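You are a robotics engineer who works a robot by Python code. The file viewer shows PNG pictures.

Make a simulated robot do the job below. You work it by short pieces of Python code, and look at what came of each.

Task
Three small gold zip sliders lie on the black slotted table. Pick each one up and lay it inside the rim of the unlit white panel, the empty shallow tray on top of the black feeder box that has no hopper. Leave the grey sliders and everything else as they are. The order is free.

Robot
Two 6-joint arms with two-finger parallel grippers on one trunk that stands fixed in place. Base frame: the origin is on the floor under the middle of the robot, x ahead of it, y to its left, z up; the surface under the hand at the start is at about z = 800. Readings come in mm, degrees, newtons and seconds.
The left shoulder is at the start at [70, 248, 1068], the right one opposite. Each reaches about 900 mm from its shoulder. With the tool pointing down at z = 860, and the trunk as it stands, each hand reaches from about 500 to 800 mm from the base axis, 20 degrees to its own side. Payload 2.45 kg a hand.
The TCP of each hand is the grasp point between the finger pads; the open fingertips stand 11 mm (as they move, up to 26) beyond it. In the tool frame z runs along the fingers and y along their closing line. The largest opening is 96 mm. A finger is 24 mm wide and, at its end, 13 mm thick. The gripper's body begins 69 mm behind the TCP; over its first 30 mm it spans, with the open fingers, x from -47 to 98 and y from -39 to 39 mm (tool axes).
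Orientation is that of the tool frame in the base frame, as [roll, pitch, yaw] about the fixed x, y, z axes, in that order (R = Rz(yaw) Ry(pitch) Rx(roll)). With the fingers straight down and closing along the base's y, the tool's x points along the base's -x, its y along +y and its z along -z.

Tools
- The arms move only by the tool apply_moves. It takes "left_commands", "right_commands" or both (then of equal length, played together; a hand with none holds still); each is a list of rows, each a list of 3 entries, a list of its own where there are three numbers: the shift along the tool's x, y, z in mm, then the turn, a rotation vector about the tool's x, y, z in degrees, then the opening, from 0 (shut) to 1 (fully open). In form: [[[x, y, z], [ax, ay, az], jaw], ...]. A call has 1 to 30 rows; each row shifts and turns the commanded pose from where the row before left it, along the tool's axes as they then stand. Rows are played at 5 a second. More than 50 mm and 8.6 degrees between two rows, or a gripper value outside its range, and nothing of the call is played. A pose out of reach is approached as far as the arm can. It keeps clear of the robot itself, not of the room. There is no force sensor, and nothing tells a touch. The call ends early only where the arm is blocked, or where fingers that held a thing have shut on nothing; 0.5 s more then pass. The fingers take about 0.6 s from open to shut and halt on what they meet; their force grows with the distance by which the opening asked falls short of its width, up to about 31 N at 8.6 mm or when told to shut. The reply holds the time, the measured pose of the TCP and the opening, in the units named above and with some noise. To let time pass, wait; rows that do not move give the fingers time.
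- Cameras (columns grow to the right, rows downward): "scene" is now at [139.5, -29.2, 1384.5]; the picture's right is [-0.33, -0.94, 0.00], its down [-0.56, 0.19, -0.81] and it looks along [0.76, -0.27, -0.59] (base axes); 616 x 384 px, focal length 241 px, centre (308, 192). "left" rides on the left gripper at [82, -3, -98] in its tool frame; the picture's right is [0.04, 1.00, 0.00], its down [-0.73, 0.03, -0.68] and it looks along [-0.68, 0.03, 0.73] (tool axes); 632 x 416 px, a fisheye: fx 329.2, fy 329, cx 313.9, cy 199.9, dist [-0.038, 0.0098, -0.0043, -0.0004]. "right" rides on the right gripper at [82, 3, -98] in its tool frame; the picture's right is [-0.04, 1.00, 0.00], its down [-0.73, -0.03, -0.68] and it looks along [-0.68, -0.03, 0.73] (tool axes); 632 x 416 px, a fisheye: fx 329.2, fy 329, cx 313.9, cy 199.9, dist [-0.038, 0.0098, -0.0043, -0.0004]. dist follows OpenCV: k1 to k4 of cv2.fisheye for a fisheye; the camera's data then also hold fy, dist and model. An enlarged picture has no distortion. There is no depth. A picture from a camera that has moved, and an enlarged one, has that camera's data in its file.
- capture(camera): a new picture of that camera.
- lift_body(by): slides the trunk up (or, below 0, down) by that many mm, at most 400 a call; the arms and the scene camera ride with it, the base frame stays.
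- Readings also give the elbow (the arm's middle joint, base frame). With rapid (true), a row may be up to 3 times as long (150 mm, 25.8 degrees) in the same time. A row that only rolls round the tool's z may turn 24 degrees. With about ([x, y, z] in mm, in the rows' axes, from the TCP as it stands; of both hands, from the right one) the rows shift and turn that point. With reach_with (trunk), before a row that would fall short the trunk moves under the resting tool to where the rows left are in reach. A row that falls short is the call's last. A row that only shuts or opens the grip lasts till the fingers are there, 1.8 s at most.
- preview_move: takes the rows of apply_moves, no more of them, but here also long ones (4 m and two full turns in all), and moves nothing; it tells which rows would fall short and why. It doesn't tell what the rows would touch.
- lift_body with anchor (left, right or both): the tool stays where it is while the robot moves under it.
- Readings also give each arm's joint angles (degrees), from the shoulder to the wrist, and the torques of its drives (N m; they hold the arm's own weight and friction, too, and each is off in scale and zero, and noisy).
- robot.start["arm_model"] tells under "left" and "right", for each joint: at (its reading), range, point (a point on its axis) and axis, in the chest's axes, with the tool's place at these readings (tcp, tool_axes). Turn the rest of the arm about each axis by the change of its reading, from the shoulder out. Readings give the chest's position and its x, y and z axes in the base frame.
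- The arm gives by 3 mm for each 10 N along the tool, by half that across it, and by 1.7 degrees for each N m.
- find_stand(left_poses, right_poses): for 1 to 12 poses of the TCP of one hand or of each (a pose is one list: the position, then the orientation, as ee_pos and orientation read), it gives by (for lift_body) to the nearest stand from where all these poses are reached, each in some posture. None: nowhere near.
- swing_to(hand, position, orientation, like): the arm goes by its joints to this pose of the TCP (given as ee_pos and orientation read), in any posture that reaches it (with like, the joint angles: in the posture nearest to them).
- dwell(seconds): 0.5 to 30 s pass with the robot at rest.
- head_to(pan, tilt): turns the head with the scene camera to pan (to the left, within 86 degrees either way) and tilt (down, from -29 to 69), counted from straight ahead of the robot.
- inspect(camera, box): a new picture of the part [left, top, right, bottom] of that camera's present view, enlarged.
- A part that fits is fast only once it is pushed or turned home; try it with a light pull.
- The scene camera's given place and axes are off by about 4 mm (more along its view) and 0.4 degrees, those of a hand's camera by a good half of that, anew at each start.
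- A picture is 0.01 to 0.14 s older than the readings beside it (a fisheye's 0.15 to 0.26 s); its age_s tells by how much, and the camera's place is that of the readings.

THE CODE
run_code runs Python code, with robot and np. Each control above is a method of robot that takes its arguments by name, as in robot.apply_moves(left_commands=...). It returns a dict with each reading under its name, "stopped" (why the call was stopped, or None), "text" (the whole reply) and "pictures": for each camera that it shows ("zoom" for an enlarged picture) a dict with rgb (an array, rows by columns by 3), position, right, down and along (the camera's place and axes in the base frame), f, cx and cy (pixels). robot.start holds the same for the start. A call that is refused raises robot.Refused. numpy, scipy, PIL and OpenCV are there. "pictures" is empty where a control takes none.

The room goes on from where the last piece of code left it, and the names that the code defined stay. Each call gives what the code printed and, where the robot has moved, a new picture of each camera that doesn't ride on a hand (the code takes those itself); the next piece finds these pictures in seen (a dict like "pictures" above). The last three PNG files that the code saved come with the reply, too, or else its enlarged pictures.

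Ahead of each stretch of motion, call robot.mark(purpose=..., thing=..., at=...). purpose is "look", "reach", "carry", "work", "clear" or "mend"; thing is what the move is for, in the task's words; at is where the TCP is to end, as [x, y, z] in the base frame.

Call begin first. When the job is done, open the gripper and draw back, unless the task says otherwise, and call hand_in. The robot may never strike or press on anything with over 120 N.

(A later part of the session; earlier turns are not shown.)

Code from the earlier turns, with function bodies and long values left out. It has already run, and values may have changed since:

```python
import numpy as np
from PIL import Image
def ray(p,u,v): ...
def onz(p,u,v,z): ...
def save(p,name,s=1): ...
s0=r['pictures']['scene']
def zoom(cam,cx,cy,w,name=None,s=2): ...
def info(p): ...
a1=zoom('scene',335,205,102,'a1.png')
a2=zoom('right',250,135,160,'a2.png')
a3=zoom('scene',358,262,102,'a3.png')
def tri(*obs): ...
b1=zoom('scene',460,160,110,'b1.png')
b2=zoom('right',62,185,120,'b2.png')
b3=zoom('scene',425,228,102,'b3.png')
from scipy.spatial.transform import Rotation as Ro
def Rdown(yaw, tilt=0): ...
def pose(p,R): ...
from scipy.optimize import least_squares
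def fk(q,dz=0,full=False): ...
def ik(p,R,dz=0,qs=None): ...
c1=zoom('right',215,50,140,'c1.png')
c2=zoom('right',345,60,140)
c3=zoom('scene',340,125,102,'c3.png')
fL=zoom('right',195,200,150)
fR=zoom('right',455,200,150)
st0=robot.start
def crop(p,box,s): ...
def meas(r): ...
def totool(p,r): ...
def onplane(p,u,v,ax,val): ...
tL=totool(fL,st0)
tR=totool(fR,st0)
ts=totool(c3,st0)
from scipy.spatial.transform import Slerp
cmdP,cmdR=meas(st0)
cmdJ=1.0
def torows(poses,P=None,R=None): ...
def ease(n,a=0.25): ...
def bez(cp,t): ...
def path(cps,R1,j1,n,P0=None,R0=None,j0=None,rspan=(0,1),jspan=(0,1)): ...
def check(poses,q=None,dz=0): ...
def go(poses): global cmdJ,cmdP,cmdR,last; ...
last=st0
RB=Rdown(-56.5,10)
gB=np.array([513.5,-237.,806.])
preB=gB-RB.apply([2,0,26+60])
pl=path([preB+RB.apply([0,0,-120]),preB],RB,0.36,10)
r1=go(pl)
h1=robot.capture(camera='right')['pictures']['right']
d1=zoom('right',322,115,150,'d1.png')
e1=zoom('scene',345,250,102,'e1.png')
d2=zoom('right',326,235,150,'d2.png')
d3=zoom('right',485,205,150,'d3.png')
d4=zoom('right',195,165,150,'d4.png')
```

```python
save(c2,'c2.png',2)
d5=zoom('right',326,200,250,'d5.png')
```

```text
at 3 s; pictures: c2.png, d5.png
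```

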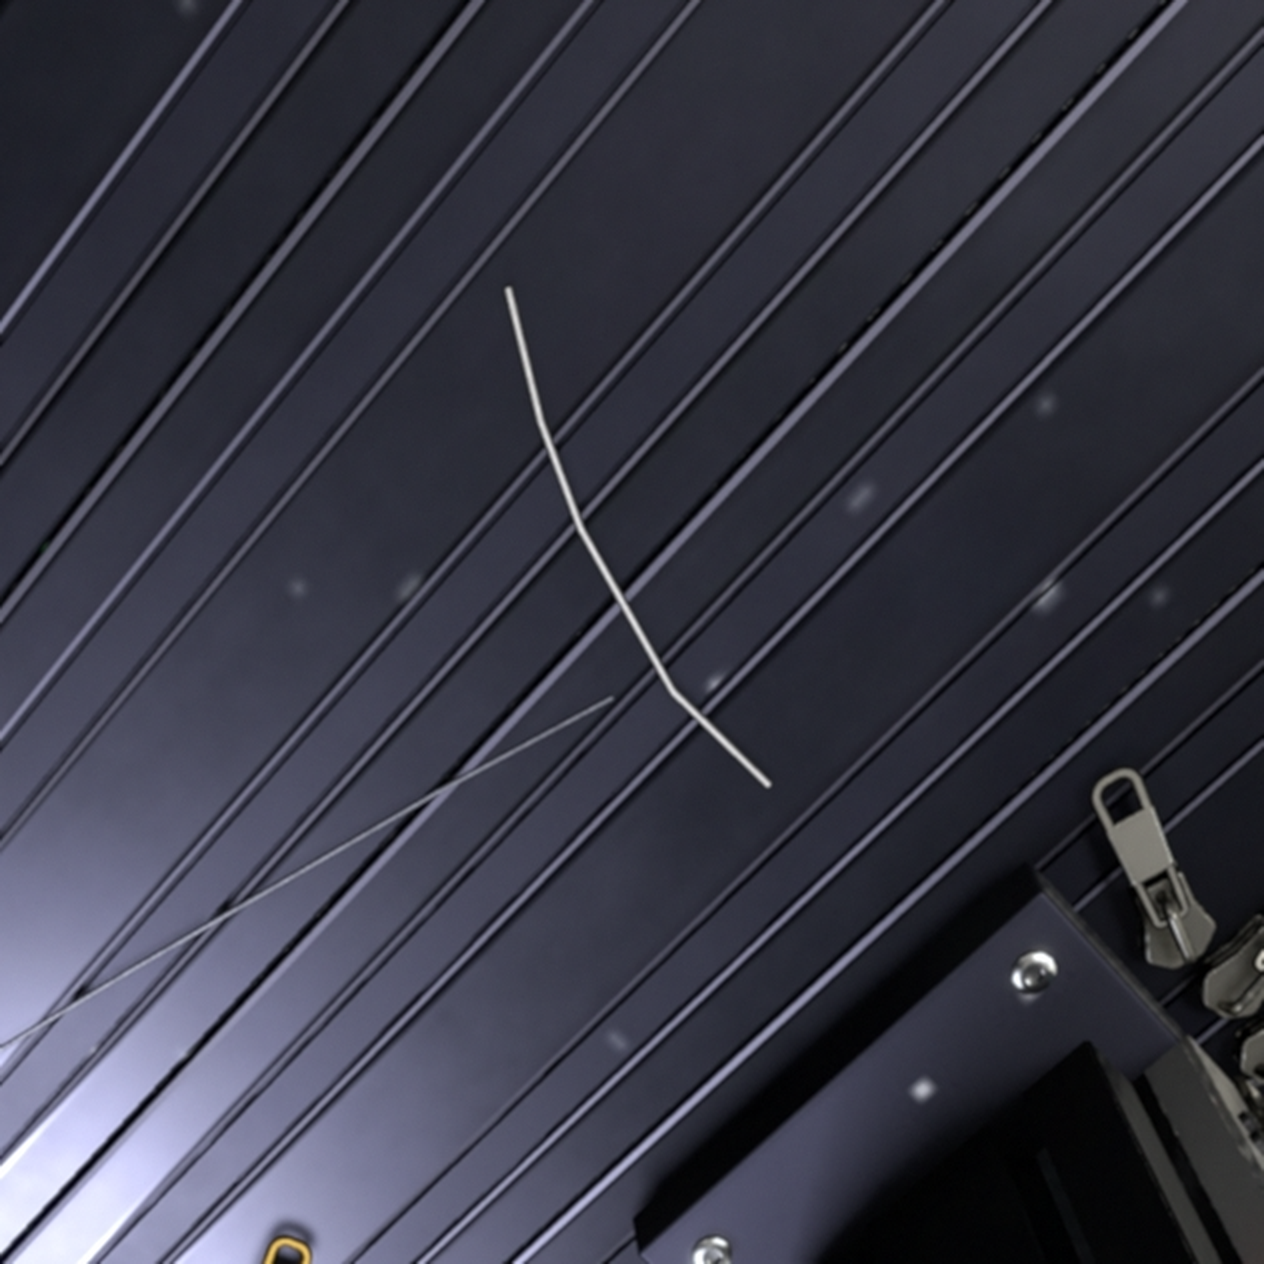

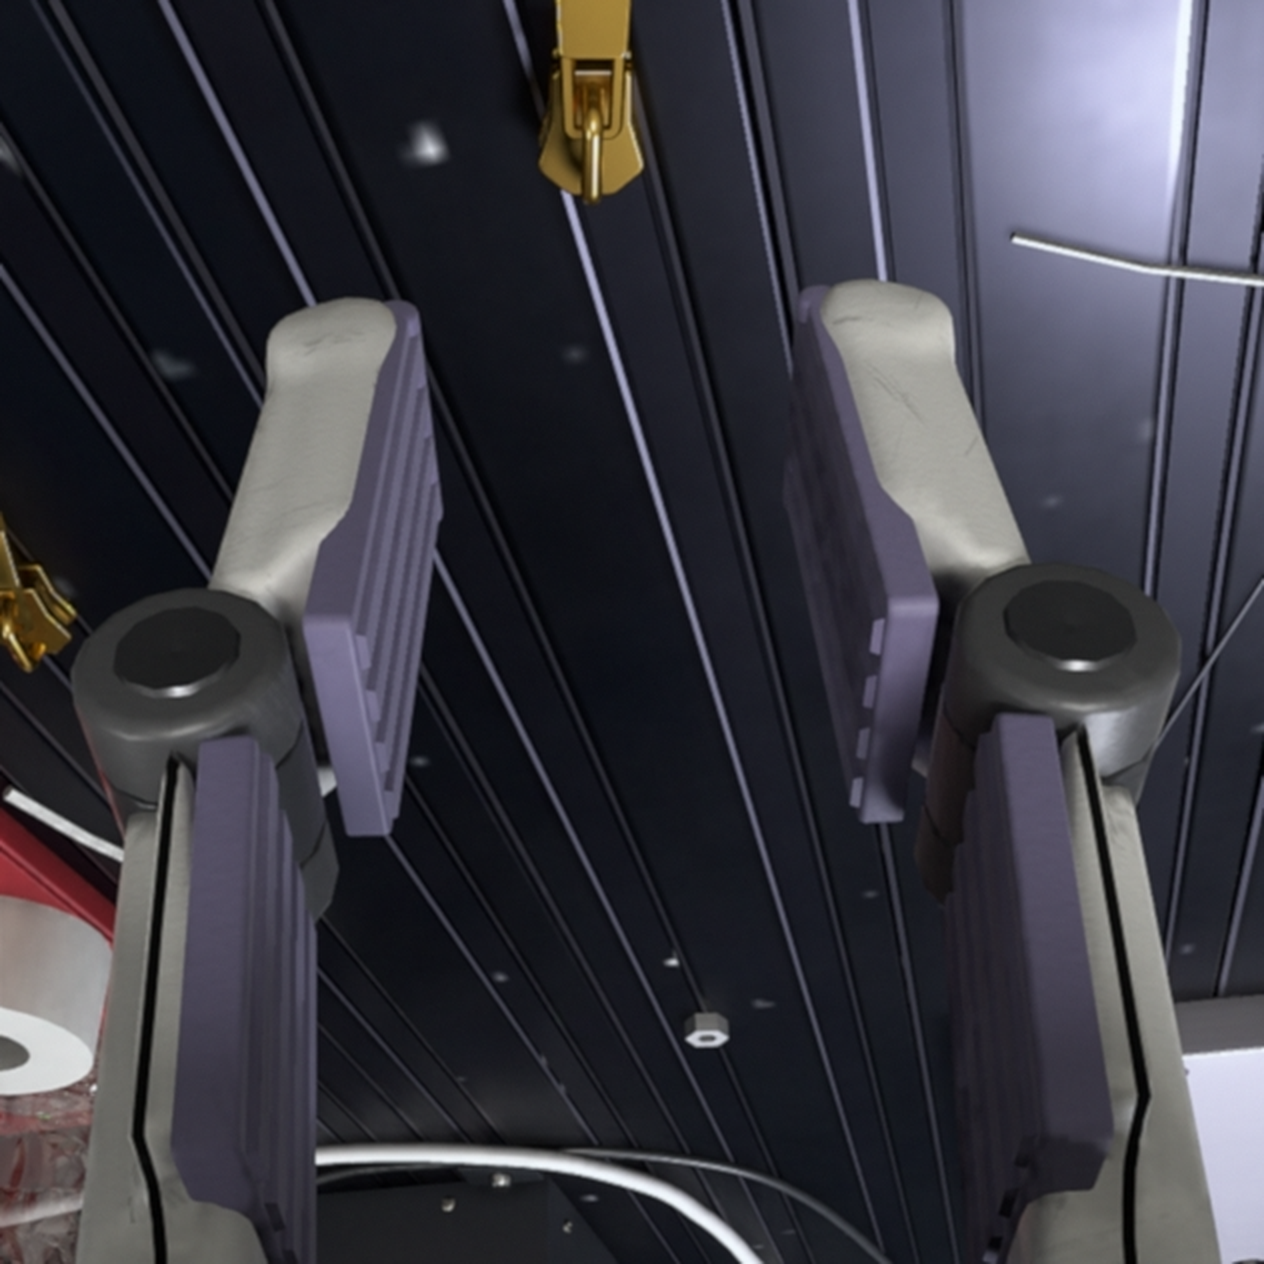

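```python
def corr(p,x):
    Rc=np.array([p['right'],p['down'],p['along']]).T
    U,_,Vt=np.linalg.svd(Rc);Rc=U@Vt
    q=dict(p);q['position']=p['position']+Rc@x[:3]
    R2=Rc@Ro.from_rotvec(x[3:6],degrees=True).as_matrix()
    q['right'],q['down'],q['along']=R2.T
    return q
def proj(p,X):
    d=np.asarray(X)-p['position'];z=d@p['along']
    return np.array([p['cx']+p['f']*(d@p['right'])/z,p['cy']+p['f']*(d@p['down'])/z])
# obs in 2x picture coordinates: (picture, group, u, v); group 'S*' scene, else hand pose
W={
'nut':(None,[(a1,'S0',1040,459),(a2,'H0',191,396),(d2,'H1',774,1036)]),
'spot':(0,[(a1,'S0',1013,551),(a2,'H0',274,251),(d2,'H1',714,904)]),
'spot2':(0,[(a1,'S0',689,524),(a2,'H0',709,423)]),
'spot3':(0,[(a3,'S0',758,155),(c1,'H0',763,474),(d2,'H1',278,557),(e1,'S1',915,299)]),
'spot4':(0,[(a1,'S0',1166,604),(c1,'H0',458,847),(d2,'H1',417,930),(e1,'S1',1046,64)]),
'spot5':(0,[(a3,'S0',969,141),(c1,'H0',453,402),(e1,'S1',1126,285)]),
'spot6':(0,[(a3,'S0',410,500),(d1,'H1',340,537),(e1,'S1',566,645)]),
'spot7':(0,[(a3,'S0',668,721),(d4,'H1',489,100)]),
'spot8':(0,[(a3,'S0',424,360),(d1,'H1',578,878),(c2,'H0',187,4)]),
'spot9':(0,[(c2,'H0',297,587),(d3,'H1',32,432),(a3,'S0',239,125)]),
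'w1':(None,[(a3,'S0',174,288),(c2,'H0',508,288),(d5,'H1',1012,237)]),
'w2':(None,[(e1,'S1',44,247),(c2,'H0',770,786),(d3,'H1',841,104)]),
'w3':(None,[(a3,'S0',14,121),(c2,'H0',612,698),(d3,'H1',506,219)]),
'pt2':(None,[(a1,'S0',216,160),(a2,'H0',1115,1138),(d3,'H1',1072,1033)]),
'hole2':(None,[(a1,'S0',398,118),(a2,'H0',872,1155),(d3,'H1',742,1150)]),
'hole':(None,[(a1,'S0',761,214),(a2,'H0',459,896)]),
'screw':(None,[(b1,'S0',96,398),(b2,'H0',898,612)]),
'screwmid':(None,[(b1,'S0',616,503),(b2,'H0',131,255)]),
'topscrew':(None,[(b1,'S0',91,239),(b2,'H0',858,852)]),
'rimNL':(None,[(b1,'S0',140,319),(b2,'H0',800,686)]),
'stick':(None,[(a3,'S0',1092,302),(c1,'H0',350,9),(d4,'H1',753,1152)]),
'Bhole':(None,[(a3,'S0',264,521),(d1,'H1',611,213)]),
'Chole':(None,[(a3,'S0',858,477),(d4,'H1',706,769)]),
'Ahole':(None,[(a1,'S0',374,466),(a2,'H0',1091,623),(d3,'H1',580,777)]),
}
# symmetric finger points in the tool frame: (half gap or None, [(pic, side, u, v)])
T5=totool(d5,r1);T1=totool(d1,r1);T2=totool(d2,r1);Te=totool(e1,r1)
F={
'kn96':[(tL,'H',-1,90*2,466*2),(tR,'H',1,(1177-632)*2,422*2),(ts,'S',-1,996,237),(ts,'S',1,312,322)],
'kn34':[(T5,'H',-1,177,648),(T5,'H',1,1071,621),(Te,'S',-1,548,460),(Te,'S',1,305,321)],
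'padnear34':[(T1,'H',-1,318,812),(T1,'H',1,951,790)],
'padfar34':[(T1,'H',-1,358,1140),(T1,'H',1,925,1118)],
'padback34':[(T2,'H',-1,153,683),(T2,'H',1,1112,659)],
'padback34n':[(T2,'H',-1,79,315),(T2,'H',1,1172,280)],
}
def bundle(W,F,verbose=True):
    groups=sorted({o[1] for _,ob in W.values() for o in ob})
    x0=[np.zeros(12),[803.],np.zeros(6*len(groups))]
    for k,(z,ob) in W.items(): x0.append(tri(*[(o[0],o[2]/2,o[3]/2) for o in ob])[0])
    for k,ob in F.items(): x0.append([10,30,0.])
    x0=np.concatenate(x0);n0=13+6*len(groups)
    def res(x,rep=False):
        xh,xs,zt=x[:6],x[6:12],x[12];G={g:x[13+6*i:19+6*i] for i,g in enumerate(groups)}
        r=[xh/np.array([1.7,1.7,2.5,.2,.2,.2]),xs/np.array([3,3,5,.35,.35,.35])]
        for g in G: r.append(G[g]/np.array([.25,.25,.25,.04,.04,.04]))
        i=n0;out={}
        for k,(z,ob) in W.items():
            X=x[i:i+3];i+=3;out[k]=X;e=[]
            for p,g,u,v in ob:
                e.append((proj(corr(p,(xs if g[0]=='S' else xh)+G[g]),X)-[u/2,v/2])/(0.6 if g[0]=='S' else 1.0))
            r+=e
            if z is not None: r.append([(X[2]-zt-z)/0.3])
            if rep: print(k,X,np.round(np.concatenate(e),1))
        for k,ob in F.items():
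            X=x[i:i+3];i+=3;out[k]=X;e=[]
            for p,g,s,u,v in ob:
                e.append((proj(corr(p,xs if g=='S' else xh),X*[1,s,1])-[u/2,v/2])/(1.5 if g=='S' else 3))
            r+=e
            if rep: print(k,X,np.round(np.concatenate(e),1))
        r.append([(out['kn96'][1]-out['kn34'][1]-(96-34.2)/2)/0.3,(out['kn96'][0]-out['kn34'][0])/0.1])
        return out if rep else np.concatenate(r)
    s=least_squares(res,x0,loss='soft_l1',f_scale=2)
    out=res(s.x,True);sd=np.sqrt(np.diag(np.linalg.inv(s.jac.T@s.jac)))
    with np.printoptions(precision=2): print('hand',s.x[:6],sd[:6],'\nscene',s.x[6:12],sd[6:12],'\nzt',s.x[12],sd[12])
    return s.x[:6],s.x[6:12],s.x[12],out
with np.printoptions(precision=3): print(info(T5))
xh,xs,zt,pts=bundle(W,F)
```

```text
{'position': array([ 82.63 ,   3.186, -98.264]), 'right': array([-0.038,  0.999, -0.001]), 'down': array([-0.732, -0.029, -0.68 ]), 'along': array([-0.68 , -0.025,  0.733]), 'f': 766.3, 'cx': 281.6, 'cy': 315.6, 'age_s': 0.244}
nut [ 693.7 -466.6  805.8] [-0.1 -0.3  0.1 -0.  -0.2 -0.2]
spot [ 665.3 -441.5  800.2] [ 0.1  0.1  0.3  0.3 -0.2  0. ]
spot2 [ 706.9 -356.2  800.3] [0.2 0.7 0.1 0.7]
spot3 [ 566.  -388.8  800.3] [ 0.2 -0.  -0.1  0.4 -0.1 -0.2 -0.1  0.3]
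spot4 [ 631.5 -471.7  800.2] [-0.2 -0.4  0.2 -0.1 -0.1 -0.1  0.3  0. ]
spot5 [ 552.  -444.4  800.2] [ 0.2 -0.2  0.1 -0.1 -0.2  0.1]
spot6 [ 500.2 -255.9  800.1] [-0.6  0.2 -0.3  0.1  0.1 -0.5]
spot7 [ 430.3 -284.7  800.3] [-0.2  1.   0.2  0.4]
spot8 [ 535.3 -276.8  800.1] [ 0.4  0.   0.9  0.4  0.  -1.2]
spot9 [ 620.6 -263.7  800.2] [ 0.6  0.2 -0.1 -0.1  0.5 -0.2]
w1 [ 575.6 -226.7  800.8] [-0.2 -0.3 -0.4 -0.3  0.1 -0.2]
w2 [ 658.1 -177.1  801. ] [-0.2 -0.1 -0.  -0.1 -0.1  0. ]
w3 [ 641.4 -207.2  800.5] [-0.5 -0.3 -0.  -0.1 -0.3 -0. ]
pt2 [ 909.7 -274.7  816.7] [-0.   0.1  1.   0.5 -0.6  0.2]
hole2 [ 913.1 -342.4  817. ] [ 0.5 -0.2  0.6  0.1 -0.  -0.2]
hole [ 821.3 -435.9  816.8] [0.3 0.1 0.3 0.2]
screw [ 704.2 -609.3  980.9] [-0.4  0.3 -0.6  0.2]
screwmid [ 604.9 -709.5  981.2] [-0.1  0.1 -0.1  0.1]
topscrew [ 783.3 -668.8  988.2] [ 0.2 -0.1  0.2 -0.1]
rimNL [ 710.5 -623.8 1002.1] [-0.3  0.3 -0.4  0.2]
stick [ 495.2 -441.2  802.4] [ 0.1 -0.7  0.1  0.3 -0.7 -0.6]
Bhole [ 502.7 -219.7  805.7] [ 0. -0.  0. -0.]
Chole [ 467.8 -355.4  806.1] [ 0.  -0.1 -0.  -0.1]
Ahole [ 755.7 -274.2  806.5] [-0.1  0.  -0.9 -0.5  0.6 -0.1]
kn96 [ 11.3  60.6 -36.2] [ 0.6  0.2  1.1 -0.8 -0.4 -0.  -0.1 -0.4]
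kn34 [ 11.3  29.8 -21.1] [-1.8  0.1 -2.7  0.8  0.5  0.7  0.9  0.4]
padnear34 [ 60.9   4.8 -62.3] [-0.  -0.2  0.   0.2]
padfar34 [ 55.8   4.6 -63.9] [-0.  -0.5  0.   0.5]
padback34 [ 56.3   5.9 -75.5] [-0.  -0.2  0.   0.2]
padback34n [ 61.1   6.3 -74. ] [-0.  -0.5  0.   0.5]
hand [-3.49 -0.08  2.23  0.25 -0.02 -0.19] [0.35 1.23 1.35 0.07 0.13 0.1 ] 
scene [-0.42  0.01  3.33 -0.14  0.18 -0.11] [1.28 1.61 1.56 0.09 0.14 0.1 ] 
zt 800.2197849809104 1.6613058234551903
at 3 s; pictures: none, as the robot has not moved
```

```python
F={k:F[k] for k in ('kn96','kn34')}
import io,contextlib
with contextlib.redirect_stdout(io.StringIO()) as f_: xh,xs,zt,pts=bundle(W,F)
print('\n'.join(f_.getvalue().split('\n')[-9:]))
H=lambda p:corr(p,xh);S=lambda p:corr(p,xs)
def sym(p,a,b,half):
    return onplane(p,a[0]/2,a[1]/2,1,-half),onplane(p,b[0]/2,b[1]/2,1,half)
for half in (17.1,17.5,18):
    print(half,sym(H(T1),(322,822),(948,800),half),sym(H(T1),(358,1140),(925,1118),half))
print('open',onplane(H(tL),398,158,1,-48.5),onplane(H(tR),857-632,138,1,48.5),onplane(H(tL),442,310,1,-48),onplane(H(tR),815-632,290,1,48))
print('tri tip', tri((H(T1),951/2,780/2),(S(Te),367/2,459/2)),tri((H(T1),925/2,1105/2),(S(Te),425/2,384/2)))
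D=H(d1)
for z in (806.5,807.5):
    L=onz(D,521/2,566/2,z);R_=onz(D,693/2,564/2,z);print(z,L,R_,np.linalg.norm(L-R_),(L+R_)/2)
print('corner',tri((D,521/2,566/2),(S(a3),105+590/8,195+240/8)),'crown',tri((D,607/2,622/2),(S(a3),105+507/8,195+127/8)),'tab end',tri((D,612/2,72/2),(S(a3),105+128/8,195+650/8)),'rear bottom',tri((D,546/2,374/2),(S(a3),105+410/8,195+440/8)))
wB=(onz(D,521/2,566/2,807)+onz(D,693/2,564/2,807))/2;eB=onz(D,612/2,72/2,804.5);d=wB-eB;print(wB,eB,np.degrees(np.arctan2(d[1],d[0])),np.linalg.norm(d[:2]), 'hole->wide',np.linalg.norm((wB-pts['Bhole'])[:2]))
print('C crown',tri((H(d4),783/2,968/2),(S(a3),395+(1200-720)/8,175+100/8)))
print('A crown',tri((H(d3),616/2,882/2),(S(a1),384/2,392/2),(H(a2),1040/2,732/2)))
```

```text
Bhole [ 502.8 -219.8  805.6] [ 0. -0.  0. -0.]
Chole [ 467.9 -355.6  806.1] [ 0.  -0.1 -0.  -0.1]
Ahole [ 755.8 -274.1  806.4] [-0.1  0.  -0.9 -0.5  0.6 -0. ]
kn96 [ 11.2  60.6 -36.1] [ 0.6  0.1  1.1 -0.6 -0.4  0.  -0.1 -0.4]
kn34 [ 11.2  29.8 -21. ] [-1.8  0.  -2.6  0.8  0.4  0.7  0.9  0.4]
hand [-3.53 -0.05  2.36  0.25  0.   -0.22] [0.35 1.23 1.36 0.07 0.13 0.11] 
scene [-0.17 -0.01  3.42 -0.15  0.15 -0.14] [1.3  1.61 1.56 0.09 0.14 0.1 ] 
zt 800.1448213028322 1.6660321629818502

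17.1 (array([  4. , -17.1,  32.2]), array([11.8, 17.1, 19.4])) (array([-19.4, -17.1,  32.2]), array([-8.5, 17.1, 18.8]))
17.5 (array([  2.1, -17.5,  35.3]), array([10.2, 17.5, 22. ])) (array([-21.8, -17.5,  35.3]), array([-10.5,  17.5,  21.4]))
18 (array([ -0.2, -18. ,  39.1]), array([ 8.3, 18. , 25.3])) (array([-24.9, -18. ,  39.1]), array([-13.1,  18. ,  24.7]))
open [  7.8 -48.5  12. ] [ 8.9 48.5 11.3] [-13.3 -48.    9.4] [-13.9  48.    9.9]
tri tip (array([10.6, 17.8, 23.5]), [0.0, 0.0]) (array([-13.2,  18.3,  25.8]), [0.3, 0.3])
806.5 [ 511.8 -246.8  806.5] [ 523.1 -239.9  806.5] 13.248998373765554 [ 517.4 -243.3  806.5]
807.5 [ 511.4 -246.2  807.5] [ 522.7 -239.3  807.5] 13.169422397008196 [ 517.  -242.7  807.5]
corner (array([ 512.5, -247.8,  805.8]), [0.6, 0.6]) crown (array([ 518.4, -245. ,  811.1]), [0.0, 0.0]) tab end (array([ 499. , -213.1,  801.6]), [0.0, 0.0]) rear bottom (array([ 506.5, -234.2,  801.9]), [0.1, 0.1])
[ 517.2 -243.   807. ] [ 498.2 -211.9  804.5] -58.54496253439999 36.51060342374689 hole->wide 27.377041150125528
C crown (array([ 484.9, -379.7,  812.4]), [0.1, 0.1])
A crown (array([ 781.2, -287. ,  812.7]), [0.9, 0.7, 0.6])
at 3 s; pictures: none, as the robot has not moved
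```

```python
def grasp_pose(w,yaw,tilt=10,clear=0.7,xo=2.5):
    R=Rdown(yaw,tilt);t=np.radians(tilt)
    z=zt+clear+26*np.cos(t)+10.5*np.sin(t)
    # body point (z=804) sits at tool x=xo
    zz=(z-804-xo*np.sin(t))/np.cos(t)
    return np.array([w[0],w[1],804.])-R.apply([xo,0.4,zz]),R
def offs():
    P,R=meas(last);return P-cmdP,R*cmdR.inv()
GB,RB=grasp_pose([517.6,-243.6],-58.5)
oP,oR=offs();print(GB,oP)
robot.mark(purpose='reach',thing='first gold zip slider',at=[float(x) for x in GB])
tgt=GB-oP
pl=path([tgt+RB.apply([0,0,-25]),tgt],oR.inv()*RB,0.30,4)
r2=go(pl)
g1=zoom('right',322,140,150,'g1.png')
g2=zoom('scene',335,262,102,'g2.png')
```

```text
[ 516.3 -242.3  828.3] [-1.3  1.9  0.9]
stopped None t 4.0 pos [ 515.9 -242.4  828.4] err [-1.8  1.8  1. ] rot err [ 0.3  0.2 -0.3] grip 30.1 q [135.6, -7.6, 0.0, 114.8, -12.4, -16.5, 75.7] tq [16.92, -0.63, 0.41, -3.35, -0.11, 0.1, -0.04] chest [3.7, -0.7, 1069.4]
at 4 s; pictures: scene, g1.png, g2.png
```

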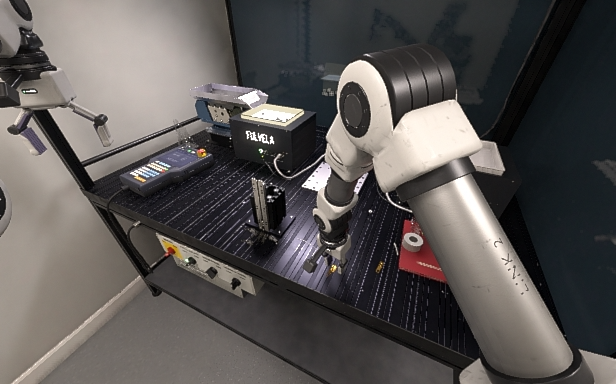

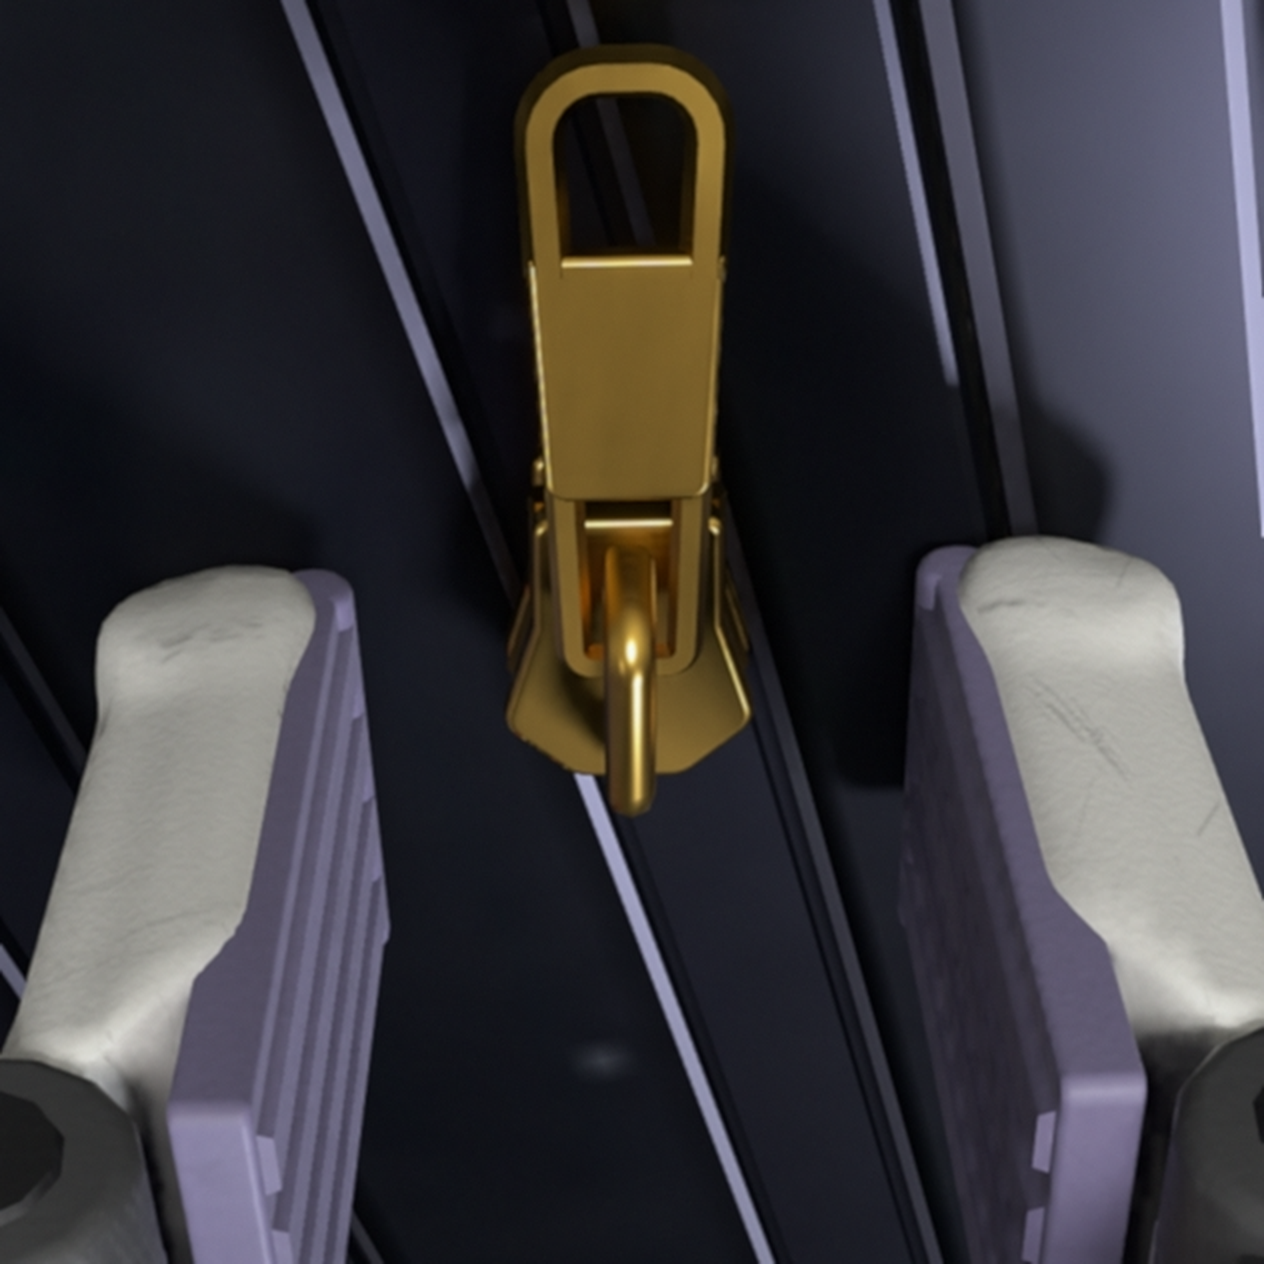

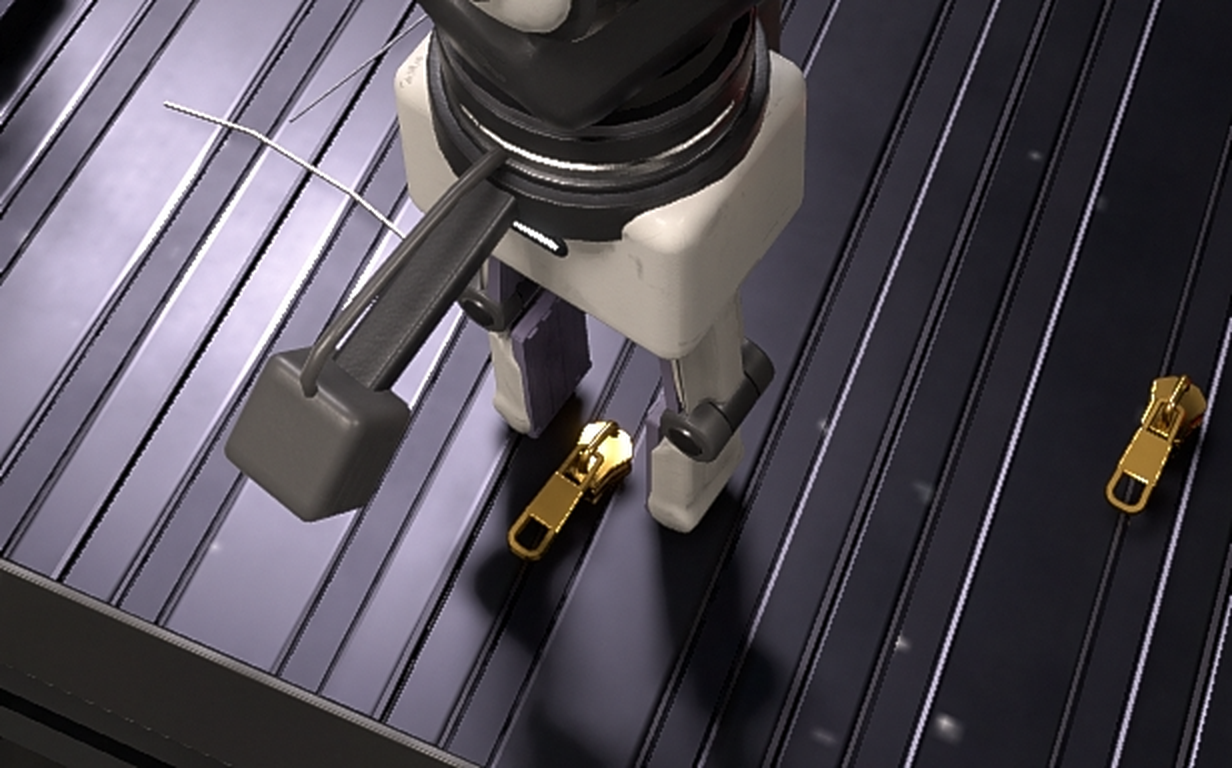

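```python
W['spot8'][1].append((g1,'H2',602,1060))
W['Bhole'][1].append((g1,'H2',627,262))
W['BwL']=(None,[(d1,'H1',521,566),(g1,'H2',507,719)])
W['BwR']=(None,[(d1,'H1',693,564),(g1,'H2',751,714)])
W['Brear']=(None,[(d1,'H1',609,410),(g1,'H2',628,523)])
W['Bend']=(None,[(d1,'H1',612,72),(g1,'H2',624,62)])
with contextlib.redirect_stdout(io.StringIO()) as f_: xh2,xs2,zt2,pts2=bundle(W,F)
print('\n'.join(f_.getvalue().split('\n')[-13:]))
Tg=corr(totool(g1,r2),xh2);Tg2=corr(totool(g2,r2),xs2);P,R=meas(r2)
for k in ('BwL','BwR','Brear','Bend','Bhole'): print(k,R.inv().apply(pts2[k]-P))
for a,b in [((920,562),(537,438)),((897,900),(592,364))]:
    X,e=tri((Tg,a[0]/2,a[1]/2),(Tg2,b[0]/2,b[1]/2));print(X,e,P+R.apply(X))
def gapdepth(p,a,b,gap):
    da=ray(p,a[0]/2,a[1]/2);db=ray(p,b[0]/2,b[1]/2);da/=da[2];db/=db[2]
    s=gap/(db[1]-da[1]);return p['position']+s*(da+db)/2
for gap in (30,30.5,31,31.5):
    X=gapdepth(Tg,(354,620),(917,598),gap);print(gap,X,P+R.apply(X))
```

```text
Bhole [ 502.8 -219.7  805.2] [-0.2 -0.9  0.9  1.1 -0.8 -0.9]
Chole [ 467.6 -355.8  805.5] [ 0.  -0.2 -0.1 -0.1]
Ahole [ 756.  -274.2  806. ] [-0.1  0.  -1.  -0.5  0.5 -0. ]
BwL [ 511.9 -248.   804.3] [-0.5 -0.1  0.4  0.1]
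BwR [ 522.9 -240.5  805.2] [-1.  -0.   0.6 -0. ]
Brear [ 510.2 -232.1  805.9] [ 0.  0. -0. -0.]
Bend [ 497.4 -210.9  806.4] [ 1.6  0.3 -0.9 -0.2]
kn96 [ 11.5  60.7 -36.6] [ 0.6  0.2  1.1 -0.6 -0.4  0.1  0.  -0.2]
kn34 [ 11.5  29.9 -21.3] [-1.8 -0.2 -2.6  0.6  0.3  0.3  0.6  0.1]
hand [-3.56 -0.01  1.68  0.25  0.01 -0.22] [0.35 1.23 1.36 0.07 0.13 0.11] 
scene [-0.33 -0.23  2.14 -0.16  0.16 -0.11] [1.28 1.61 1.56 0.09 0.13 0.1 ] 
zt 799.4685952864135 1.6301235848054918

BwL [ 1.5 -6.2 24.2]
BwR [ 1.9  7.  23.2]
Brear [15.4  0.5 20.2]
Bend [39.8  0.7 15.5]
Bhole [29.8  0.7 18.4]
[10.4 15.5 25. ] [0.2, 0.2] [ 525.9 -229.2  802. ]
[-13.6  16.1  26.5] [0.4, 0.4] [ 538.9 -249.3  804.6]
30 [ 7.5  0.7 25.6] [ 514.9 -239.5  801.9]
30.5 [ 6.3  0.7 27.6] [ 515.7 -240.8  800.1]
31 [ 5.1  0.7 29.6] [ 516.5 -242.1  798.3]
31.5 [ 3.8  0.8 31.7] [ 517.3 -243.4  796.6]
at 4 s; pictures: none, as the robot has not moved
```

```python
p1=cmdP+[0,0,-1.6]
robot.mark(purpose='reach',thing='first gold zip slider',at=[float(x) for x in GB+[0,0,-1.6]])
r3=go([(p1,cmdR,0.22),(p1,cmdR,0.0)])
g3=zoom('right',322,140,150,'g3.png')
g4=zoom('scene',335,262,102,'g4.png')
```

```text
stopped None t 4.6 pos [ 515.9 -242.7  827.9] err [-1.8  1.5  2.1] rot err [ 0.3  0.1 -0.3] grip 13.9 q [135.6, -7.3, 0.0, 114.6, -12.6, -16.6, 75.8] tq [16.54, 0.42, 0.32, -2.92, -0.24, -0.07, -0.04] chest [4.1, 1.2, 1069.5]
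at 5 s; pictures: scene, g3.png, g4.png
```

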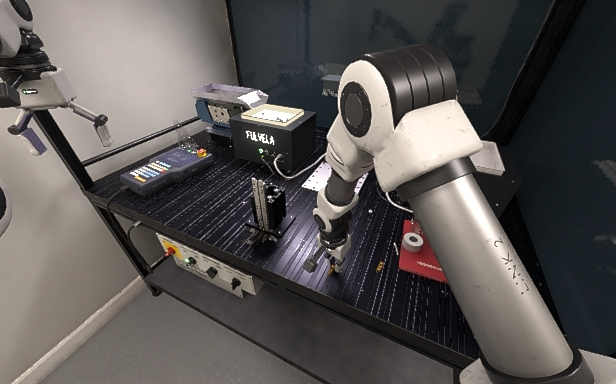

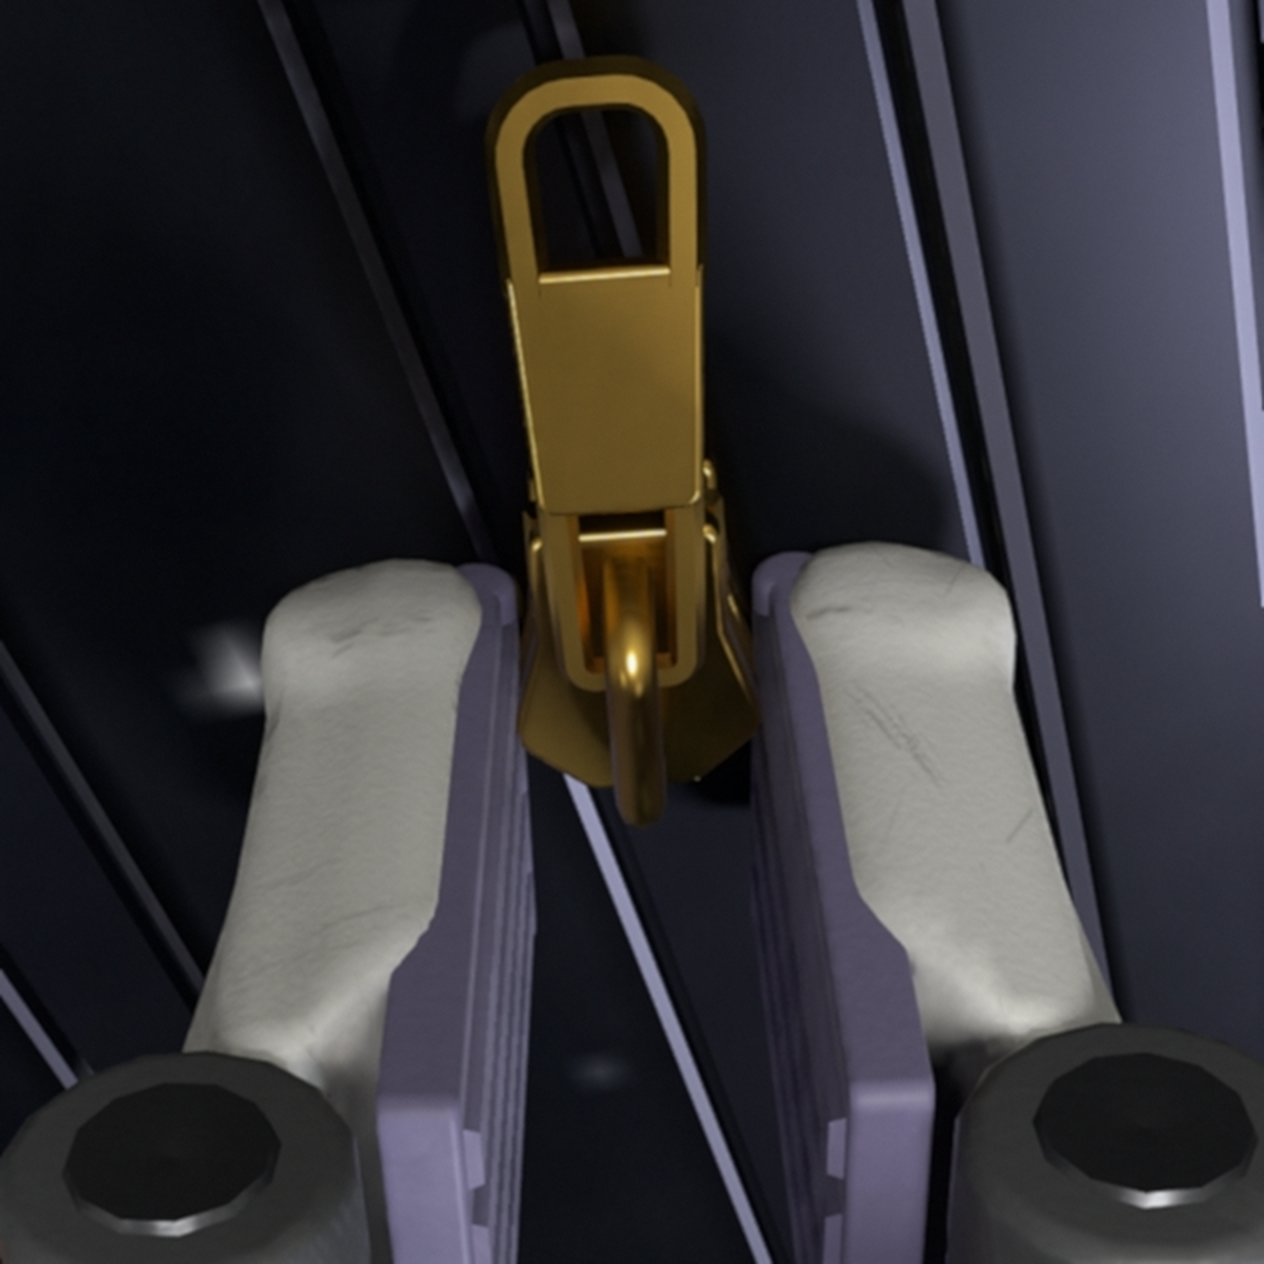

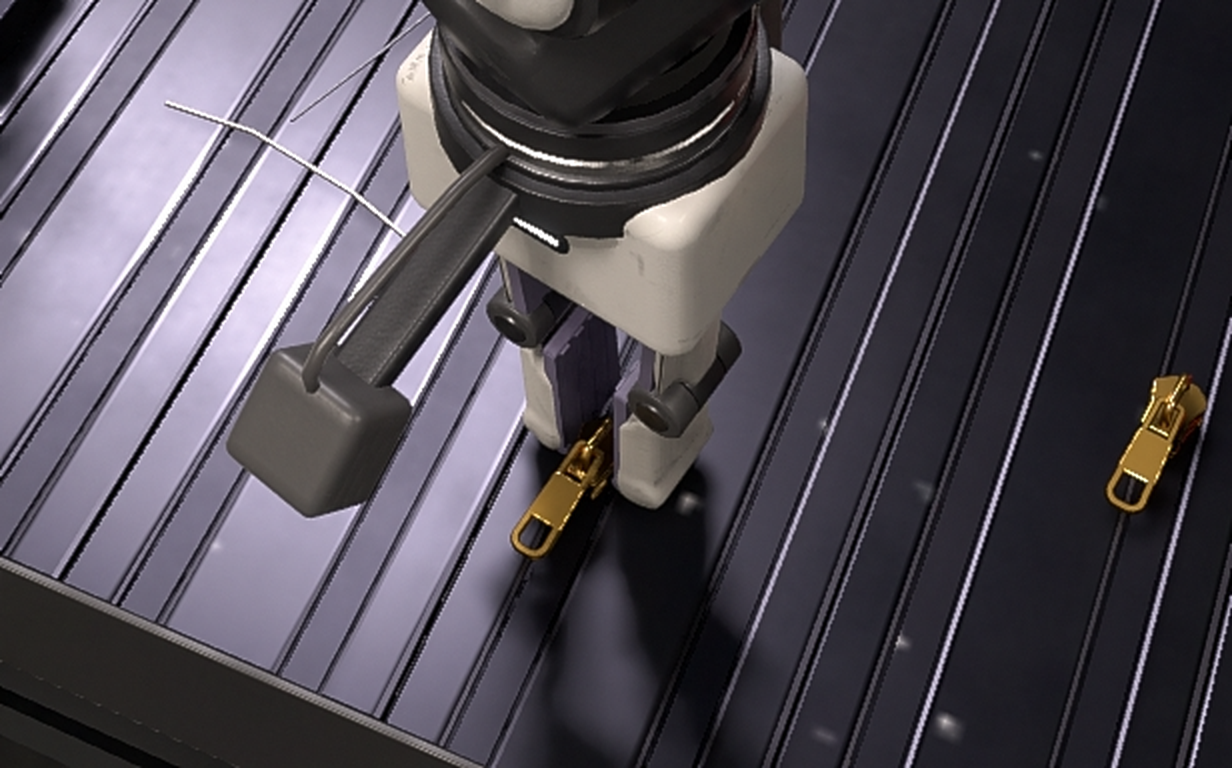

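```python
Sb=S(b1);zr=1002
C=[onz(Sb,u/2,v/2,zr) for u,v in [(140,319),(202,64),(1004,190),(1114,503)]]
U=np.array([1,-1,0])/2**.5;V=np.array([1,1,0])/2**.5;Z=np.array([0,0,1.])
uv=lambda X:np.array([X@U,X@V,X[2]])
xyz=lambda u,v,z:U*u+V*v+Z*z
for c in C: print(c,uv(c))
for z in (984,981,978,975): print(z,uv(onz(Sb,955/2,267/2,z)),uv(onz(Sb,214/2,143/2,z)))
print('inner rim', uv(onz(Sb,996/2,196/2,zr)),uv(onz(Sb,210/2,70/2,zr)))
print('bag',uv(onz(S(b3),750/2,525/2,812)),uv(onz(S(b3),460/2,450/2,812)),[uv(onz(S(b3),880/2,65/2,z)) for z in (880,900,920,940)])
print('now',uv(cmdP))
RT=Rdown(-45,28)
pre1=xyz(990,-125,1058)
pl=path([cmdP+[0,0,170],xyz(800,-20,1100),pre1],RT,0.0,18,rspan=(0.05,1))
check(pl)
for p,r,j in pl: print(uv(p),uv(p+r.apply([40,0,18])),uv(p+r.apply([98,0,-69])))
```

```text
[ 710.8 -624.1 1002. ] [ 943.9   61.3 1002. ]
[ 866.  -778.8 1002. ] [1163.    61.6 1002. ]
[ 693.6 -957.5 1002. ] [1167.5 -186.6 1002. ]
[ 537.2 -803.1 1002. ] [ 947.8 -188.  1002. ]
984 [1140.4 -177.   984. ] [1137.1   50.7  984. ]
981 [1148.1 -179.   981. ] [1144.8   50.4  981. ]
978 [1155.7 -180.9  978. ] [1152.4   50.2  978. ]
975 [1163.4 -182.8  975. ] [1160.   50.  975.]
inner rim [1160.9 -183.7 1002. ] [1158.4   58.6 1002. ]
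bag [768.4 -60.7 812. ] [763.4  11.1 812. ] [array([892.6, -68.6, 880. ]), array([861.9, -62.7, 900. ]), array([831.2, -56.8, 920. ]), array([800.5, -50.9, 940. ])]
now [538.7 193.4 825.8]
[ 517.7 -244.7  837.2] 11 0.0 0.0 [135.9  -7.3   0.  113.4 -12.4 -18.2  75.2] 0.0
[ 518.1 -248.1  857. ] 20 0.0 0.0 [138.6  -6.6   0.  113.6 -11.6 -20.6  73.5] 0.0
[ 519.1 -258.   884.1] 29 1.0 0.0 [142.2  -5.    0.  113.9 -14.1 -23.5  73.6] 0.0
[ 521.4 -278.   915.8] 38 1.3 0.0 [146.1  -1.4   0.  113.6 -19.7 -27.3  74.8] 0.0
[ 525.  -309.3  948.2] 45 1.6 0.0 [149.8   4.3   0.  112.5 -27.5 -32.   76.3] 0.0
[ 529.6 -346.3  975.7] 46 1.7 0.0 [152.8  10.7   0.  110.4 -35.1 -37.1  76.7] 0.0
[ 534.9 -386.2  998.6] 46 1.7 0.0 [155.1  17.2   0.  107.5 -41.6 -42.1  75.4] 0.0
[ 540.7 -428.1 1017.5] 46 1.7 0.0 [156.7  23.2   0.  103.8 -46.8 -46.7  72.7] 0.0
[ 547.1 -471.2 1033. ] 46 1.7 0.0 [157.7  28.7   0.   99.2 -50.9 -50.7  68.6] 0.0
[ 554.  -515.3 1045.6] 46 1.7 0.0 [158.   33.4   0.   93.8 -53.7 -53.9  63.4] 0.0
[ 561.5 -560.  1055.3] 46 1.7 0.0 [157.4  37.2   0.   87.5 -55.3 -56.1  57.1] 0.0
[ 569.6 -605.  1062.2] 46 1.7 0.0 [155.7  40.2   0.   80.1 -55.4 -57.3  49.9] 0.0
[ 578.5 -650.3 1066.2] 46 1.7 0.0 [152.6  42.3   0.   71.4 -53.6 -57.8  41.5] 0.0
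[ 587.9 -694.5 1067.3] 45 1.6 0.0 [147.7  43.6   0.   61.1 -49.3 -58.   32.1] 0.0
[ 596.5 -731.  1065.7] 37 1.3 0.0 [141.6  44.    0.   50.3 -43.2 -58.6  23.1] 0.0
[ 603.5 -758.7 1062.9] 29 1.0 0.0 [134.8  44.1   0.   39.3 -36.1 -60.3  15. ] 0.0
[ 608.6 -777.8 1060. ] 20 0.7 0.0 [127.6  43.8   0.   28.1 -28.9 -63.4   8.5] 0.0
[ 611.6 -788.4 1058. ] 11 0.4 0.0 [118.8  43.4   0.   14.5 -21.  -68.9   3.1] 0.0
every row is in reach
[539.1 193.1 837.2] [503.9 201.3 812.5] [433.5 218.  887.9]
[541.8 190.9 857. ] [506.5 199.2 832.3] [436.1 215.8 907.8]
[549.5 184.7 884.1] [514.5 192.5 858.9] [442.9 208.6 933.4]
[565.3 172.1 915.8] [530.6 179.4 889.9] [457.4 194.6 963. ]
[590.  152.5 948.2] [555.8 159.2 921.5] [480.7 173.4 992.9]
[619.3 129.7 975.7] [585.7 135.7 948.2] [ 508.8  148.7 1017.8]
[651.3 105.1 998.6] [618.2 110.5 970.3] [ 539.5  122.4 1038. ]
[ 685.    79.6 1017.5] [652.5  84.4 988.4] [ 572.    95.1 1054.3]
[ 720.    53.6 1033. ] [ 688.1   57.8 1003.2] [ 606.    67.2 1067.2]
[ 756.1   27.4 1045.6] [ 724.8   30.9 1015. ] [ 641.    39.1 1077. ]
[ 793.     1.1 1055.3] [ 762.4    4.  1024. ] [ 677.1   11.  1084. ]
[ 830.6  -25.  1062.2] [ 800.7  -22.7 1030.2] [ 713.9  -17.  1088.2]
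[ 868.9  -50.8 1066.2] [ 839.7  -49.  1033.6] [ 751.5  -44.7 1089.6]
[ 906.8  -75.3 1067.3] [ 878.3  -74.2 1033.9] [ 788.8  -71.2 1088. ]
[ 938.6  -95.1 1065.7] [ 910.7  -94.4 1031.9] [ 820.2  -92.5 1084.2]
[ 963.2 -109.8 1062.9] [ 935.8 -109.4 1028.7] [ 844.5 -108.4 1079.7]
[ 980.3 -119.6 1060. ] [ 953.3 -119.5 1025.5] [ 861.5 -119.1 1075.6]
[ 990. -125. 1058.] [ 963.1 -125.  1023.3] [ 871.1 -125.  1072.9]
at 5 s; pictures: scene
```

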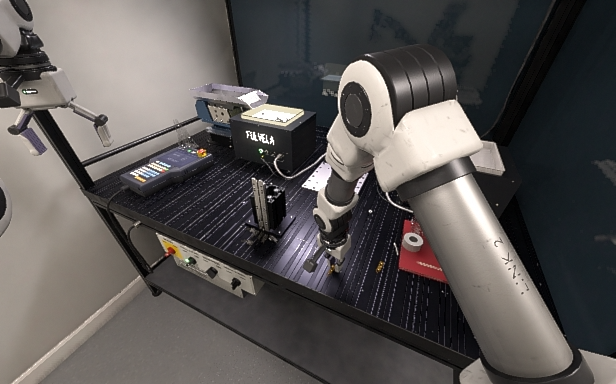

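```python
S0=S(s0)
for n,(u,v) in {'left front corner':(165,378),'front edge':(1000,740),'right edge1':(1040,410),'right edge2':(1088,535)}.items(): print(n,uv(onz(S0,u/2,v/2,800)))
q=np.array(last['right_joint angles'])
for p,r,j in pl[::2]:
    q,e=ik(p,r,0,q);print(uv(fk(q,full=True)[2][3]))
for u in (995,1000,1005):
  for v in (-120,-80,-40):
    for t in (28,30):
        q_,e=ik(xyz(u,v,1013),Rdown(-45,t),0,q);print(u,v,t,q_,round(e,1))
im=Image.fromarray((255*(s0['rgb']/255.)**0.5).astype(np.uint8)).resize((1232,768),Image.LANCZOS);im.save('s0g.png')
im=Image.fromarray((255*(robot.capture(camera='right')['pictures']['right']['rgb']/255.)**0.5).astype(np.uint8)).resize((1264,832),Image.LANCZOS);im.save('h3g.png')
```

```text
left front corner [ 446.5 1258.   800. ]
front edge [ 455.2 -198.   800. ]
right edge1 [1113.8 -343.7  800. ]
right edge2 [ 802.7 -348.   800. ]
[ 390.6  105.4 1315.8]
[ 381.6   75.6 1346.2]
[ 397.1    5.1 1377.9]
[ 430.4  -78.8 1382. ]
[ 461.2 -146.3 1362.8]
[ 487.3 -186.5 1333.9]
[ 513.9 -196.1 1301.9]
[ 545.6 -176.2 1262. ]
[ 574.4 -146.  1210.2]
995 -120 28 [120.1  44.5   0.   24.6 -23.5 -60.1   6.2] 0.0
995 -120 30 [124.6  45.3   0.   32.  -28.6 -54.7   9.4] 0.0
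995 -80 28 [117.1  40.9   0.   22.2 -21.5 -61.2   8.8] 0.0
995 -80 30 [121.8  41.6   0.   30.5 -26.6 -55.3  12.1] 0.0
995 -40 28 [109.1  37.    0.   10.4 -15.7 -67.2   9.2] 0.2
995 -40 30 [117.9  37.8   0.   26.2 -23.5 -57.3  13.8] 0.0
1000 -120 28 [113.3  43.8   0.   13.9 -17.3 -65.2   3. ] 0.0
1000 -120 30 [121.3  44.8   0.   27.  -25.1 -56.8   7.2] 0.0
1000 -80 28 [110.   40.4   0.   10.4 -15.5 -66.9   5.7] 1.0
1000 -80 30 [118.5  41.1   0.   25.  -23.2 -57.7   9.9] 0.0
1000 -40 28 [108.9  37.1   0.   10.4 -15.7 -66.7   9.2] 4.3
1000 -40 30 [113.3  37.4   0.   18.4 -19.5 -61.   11.3] 0.0
1005 -120 28 [110.9  43.7   0.   10.4 -15.4 -66.5   2.2] 3.8
1005 -120 30 [116.5  44.2   0.   19.7 -20.4 -60.1   4.6] 0.0
1005 -80 28 [109.8  40.4   0.   10.4 -15.4 -66.4   5.7] 5.2
1005 -80 30 [112.6  40.6   0.   15.4 -18.  -62.2   6.9] 0.0
1005 -40 28 [108.8  37.2   0.   10.4 -15.6 -66.1   9.1] 8.4
1005 -40 30 [108.6  37.1   0.   10.4 -15.8 -64.6   9.3] 2.7
at 5 s; pictures: s0g.png, h3g.png
```

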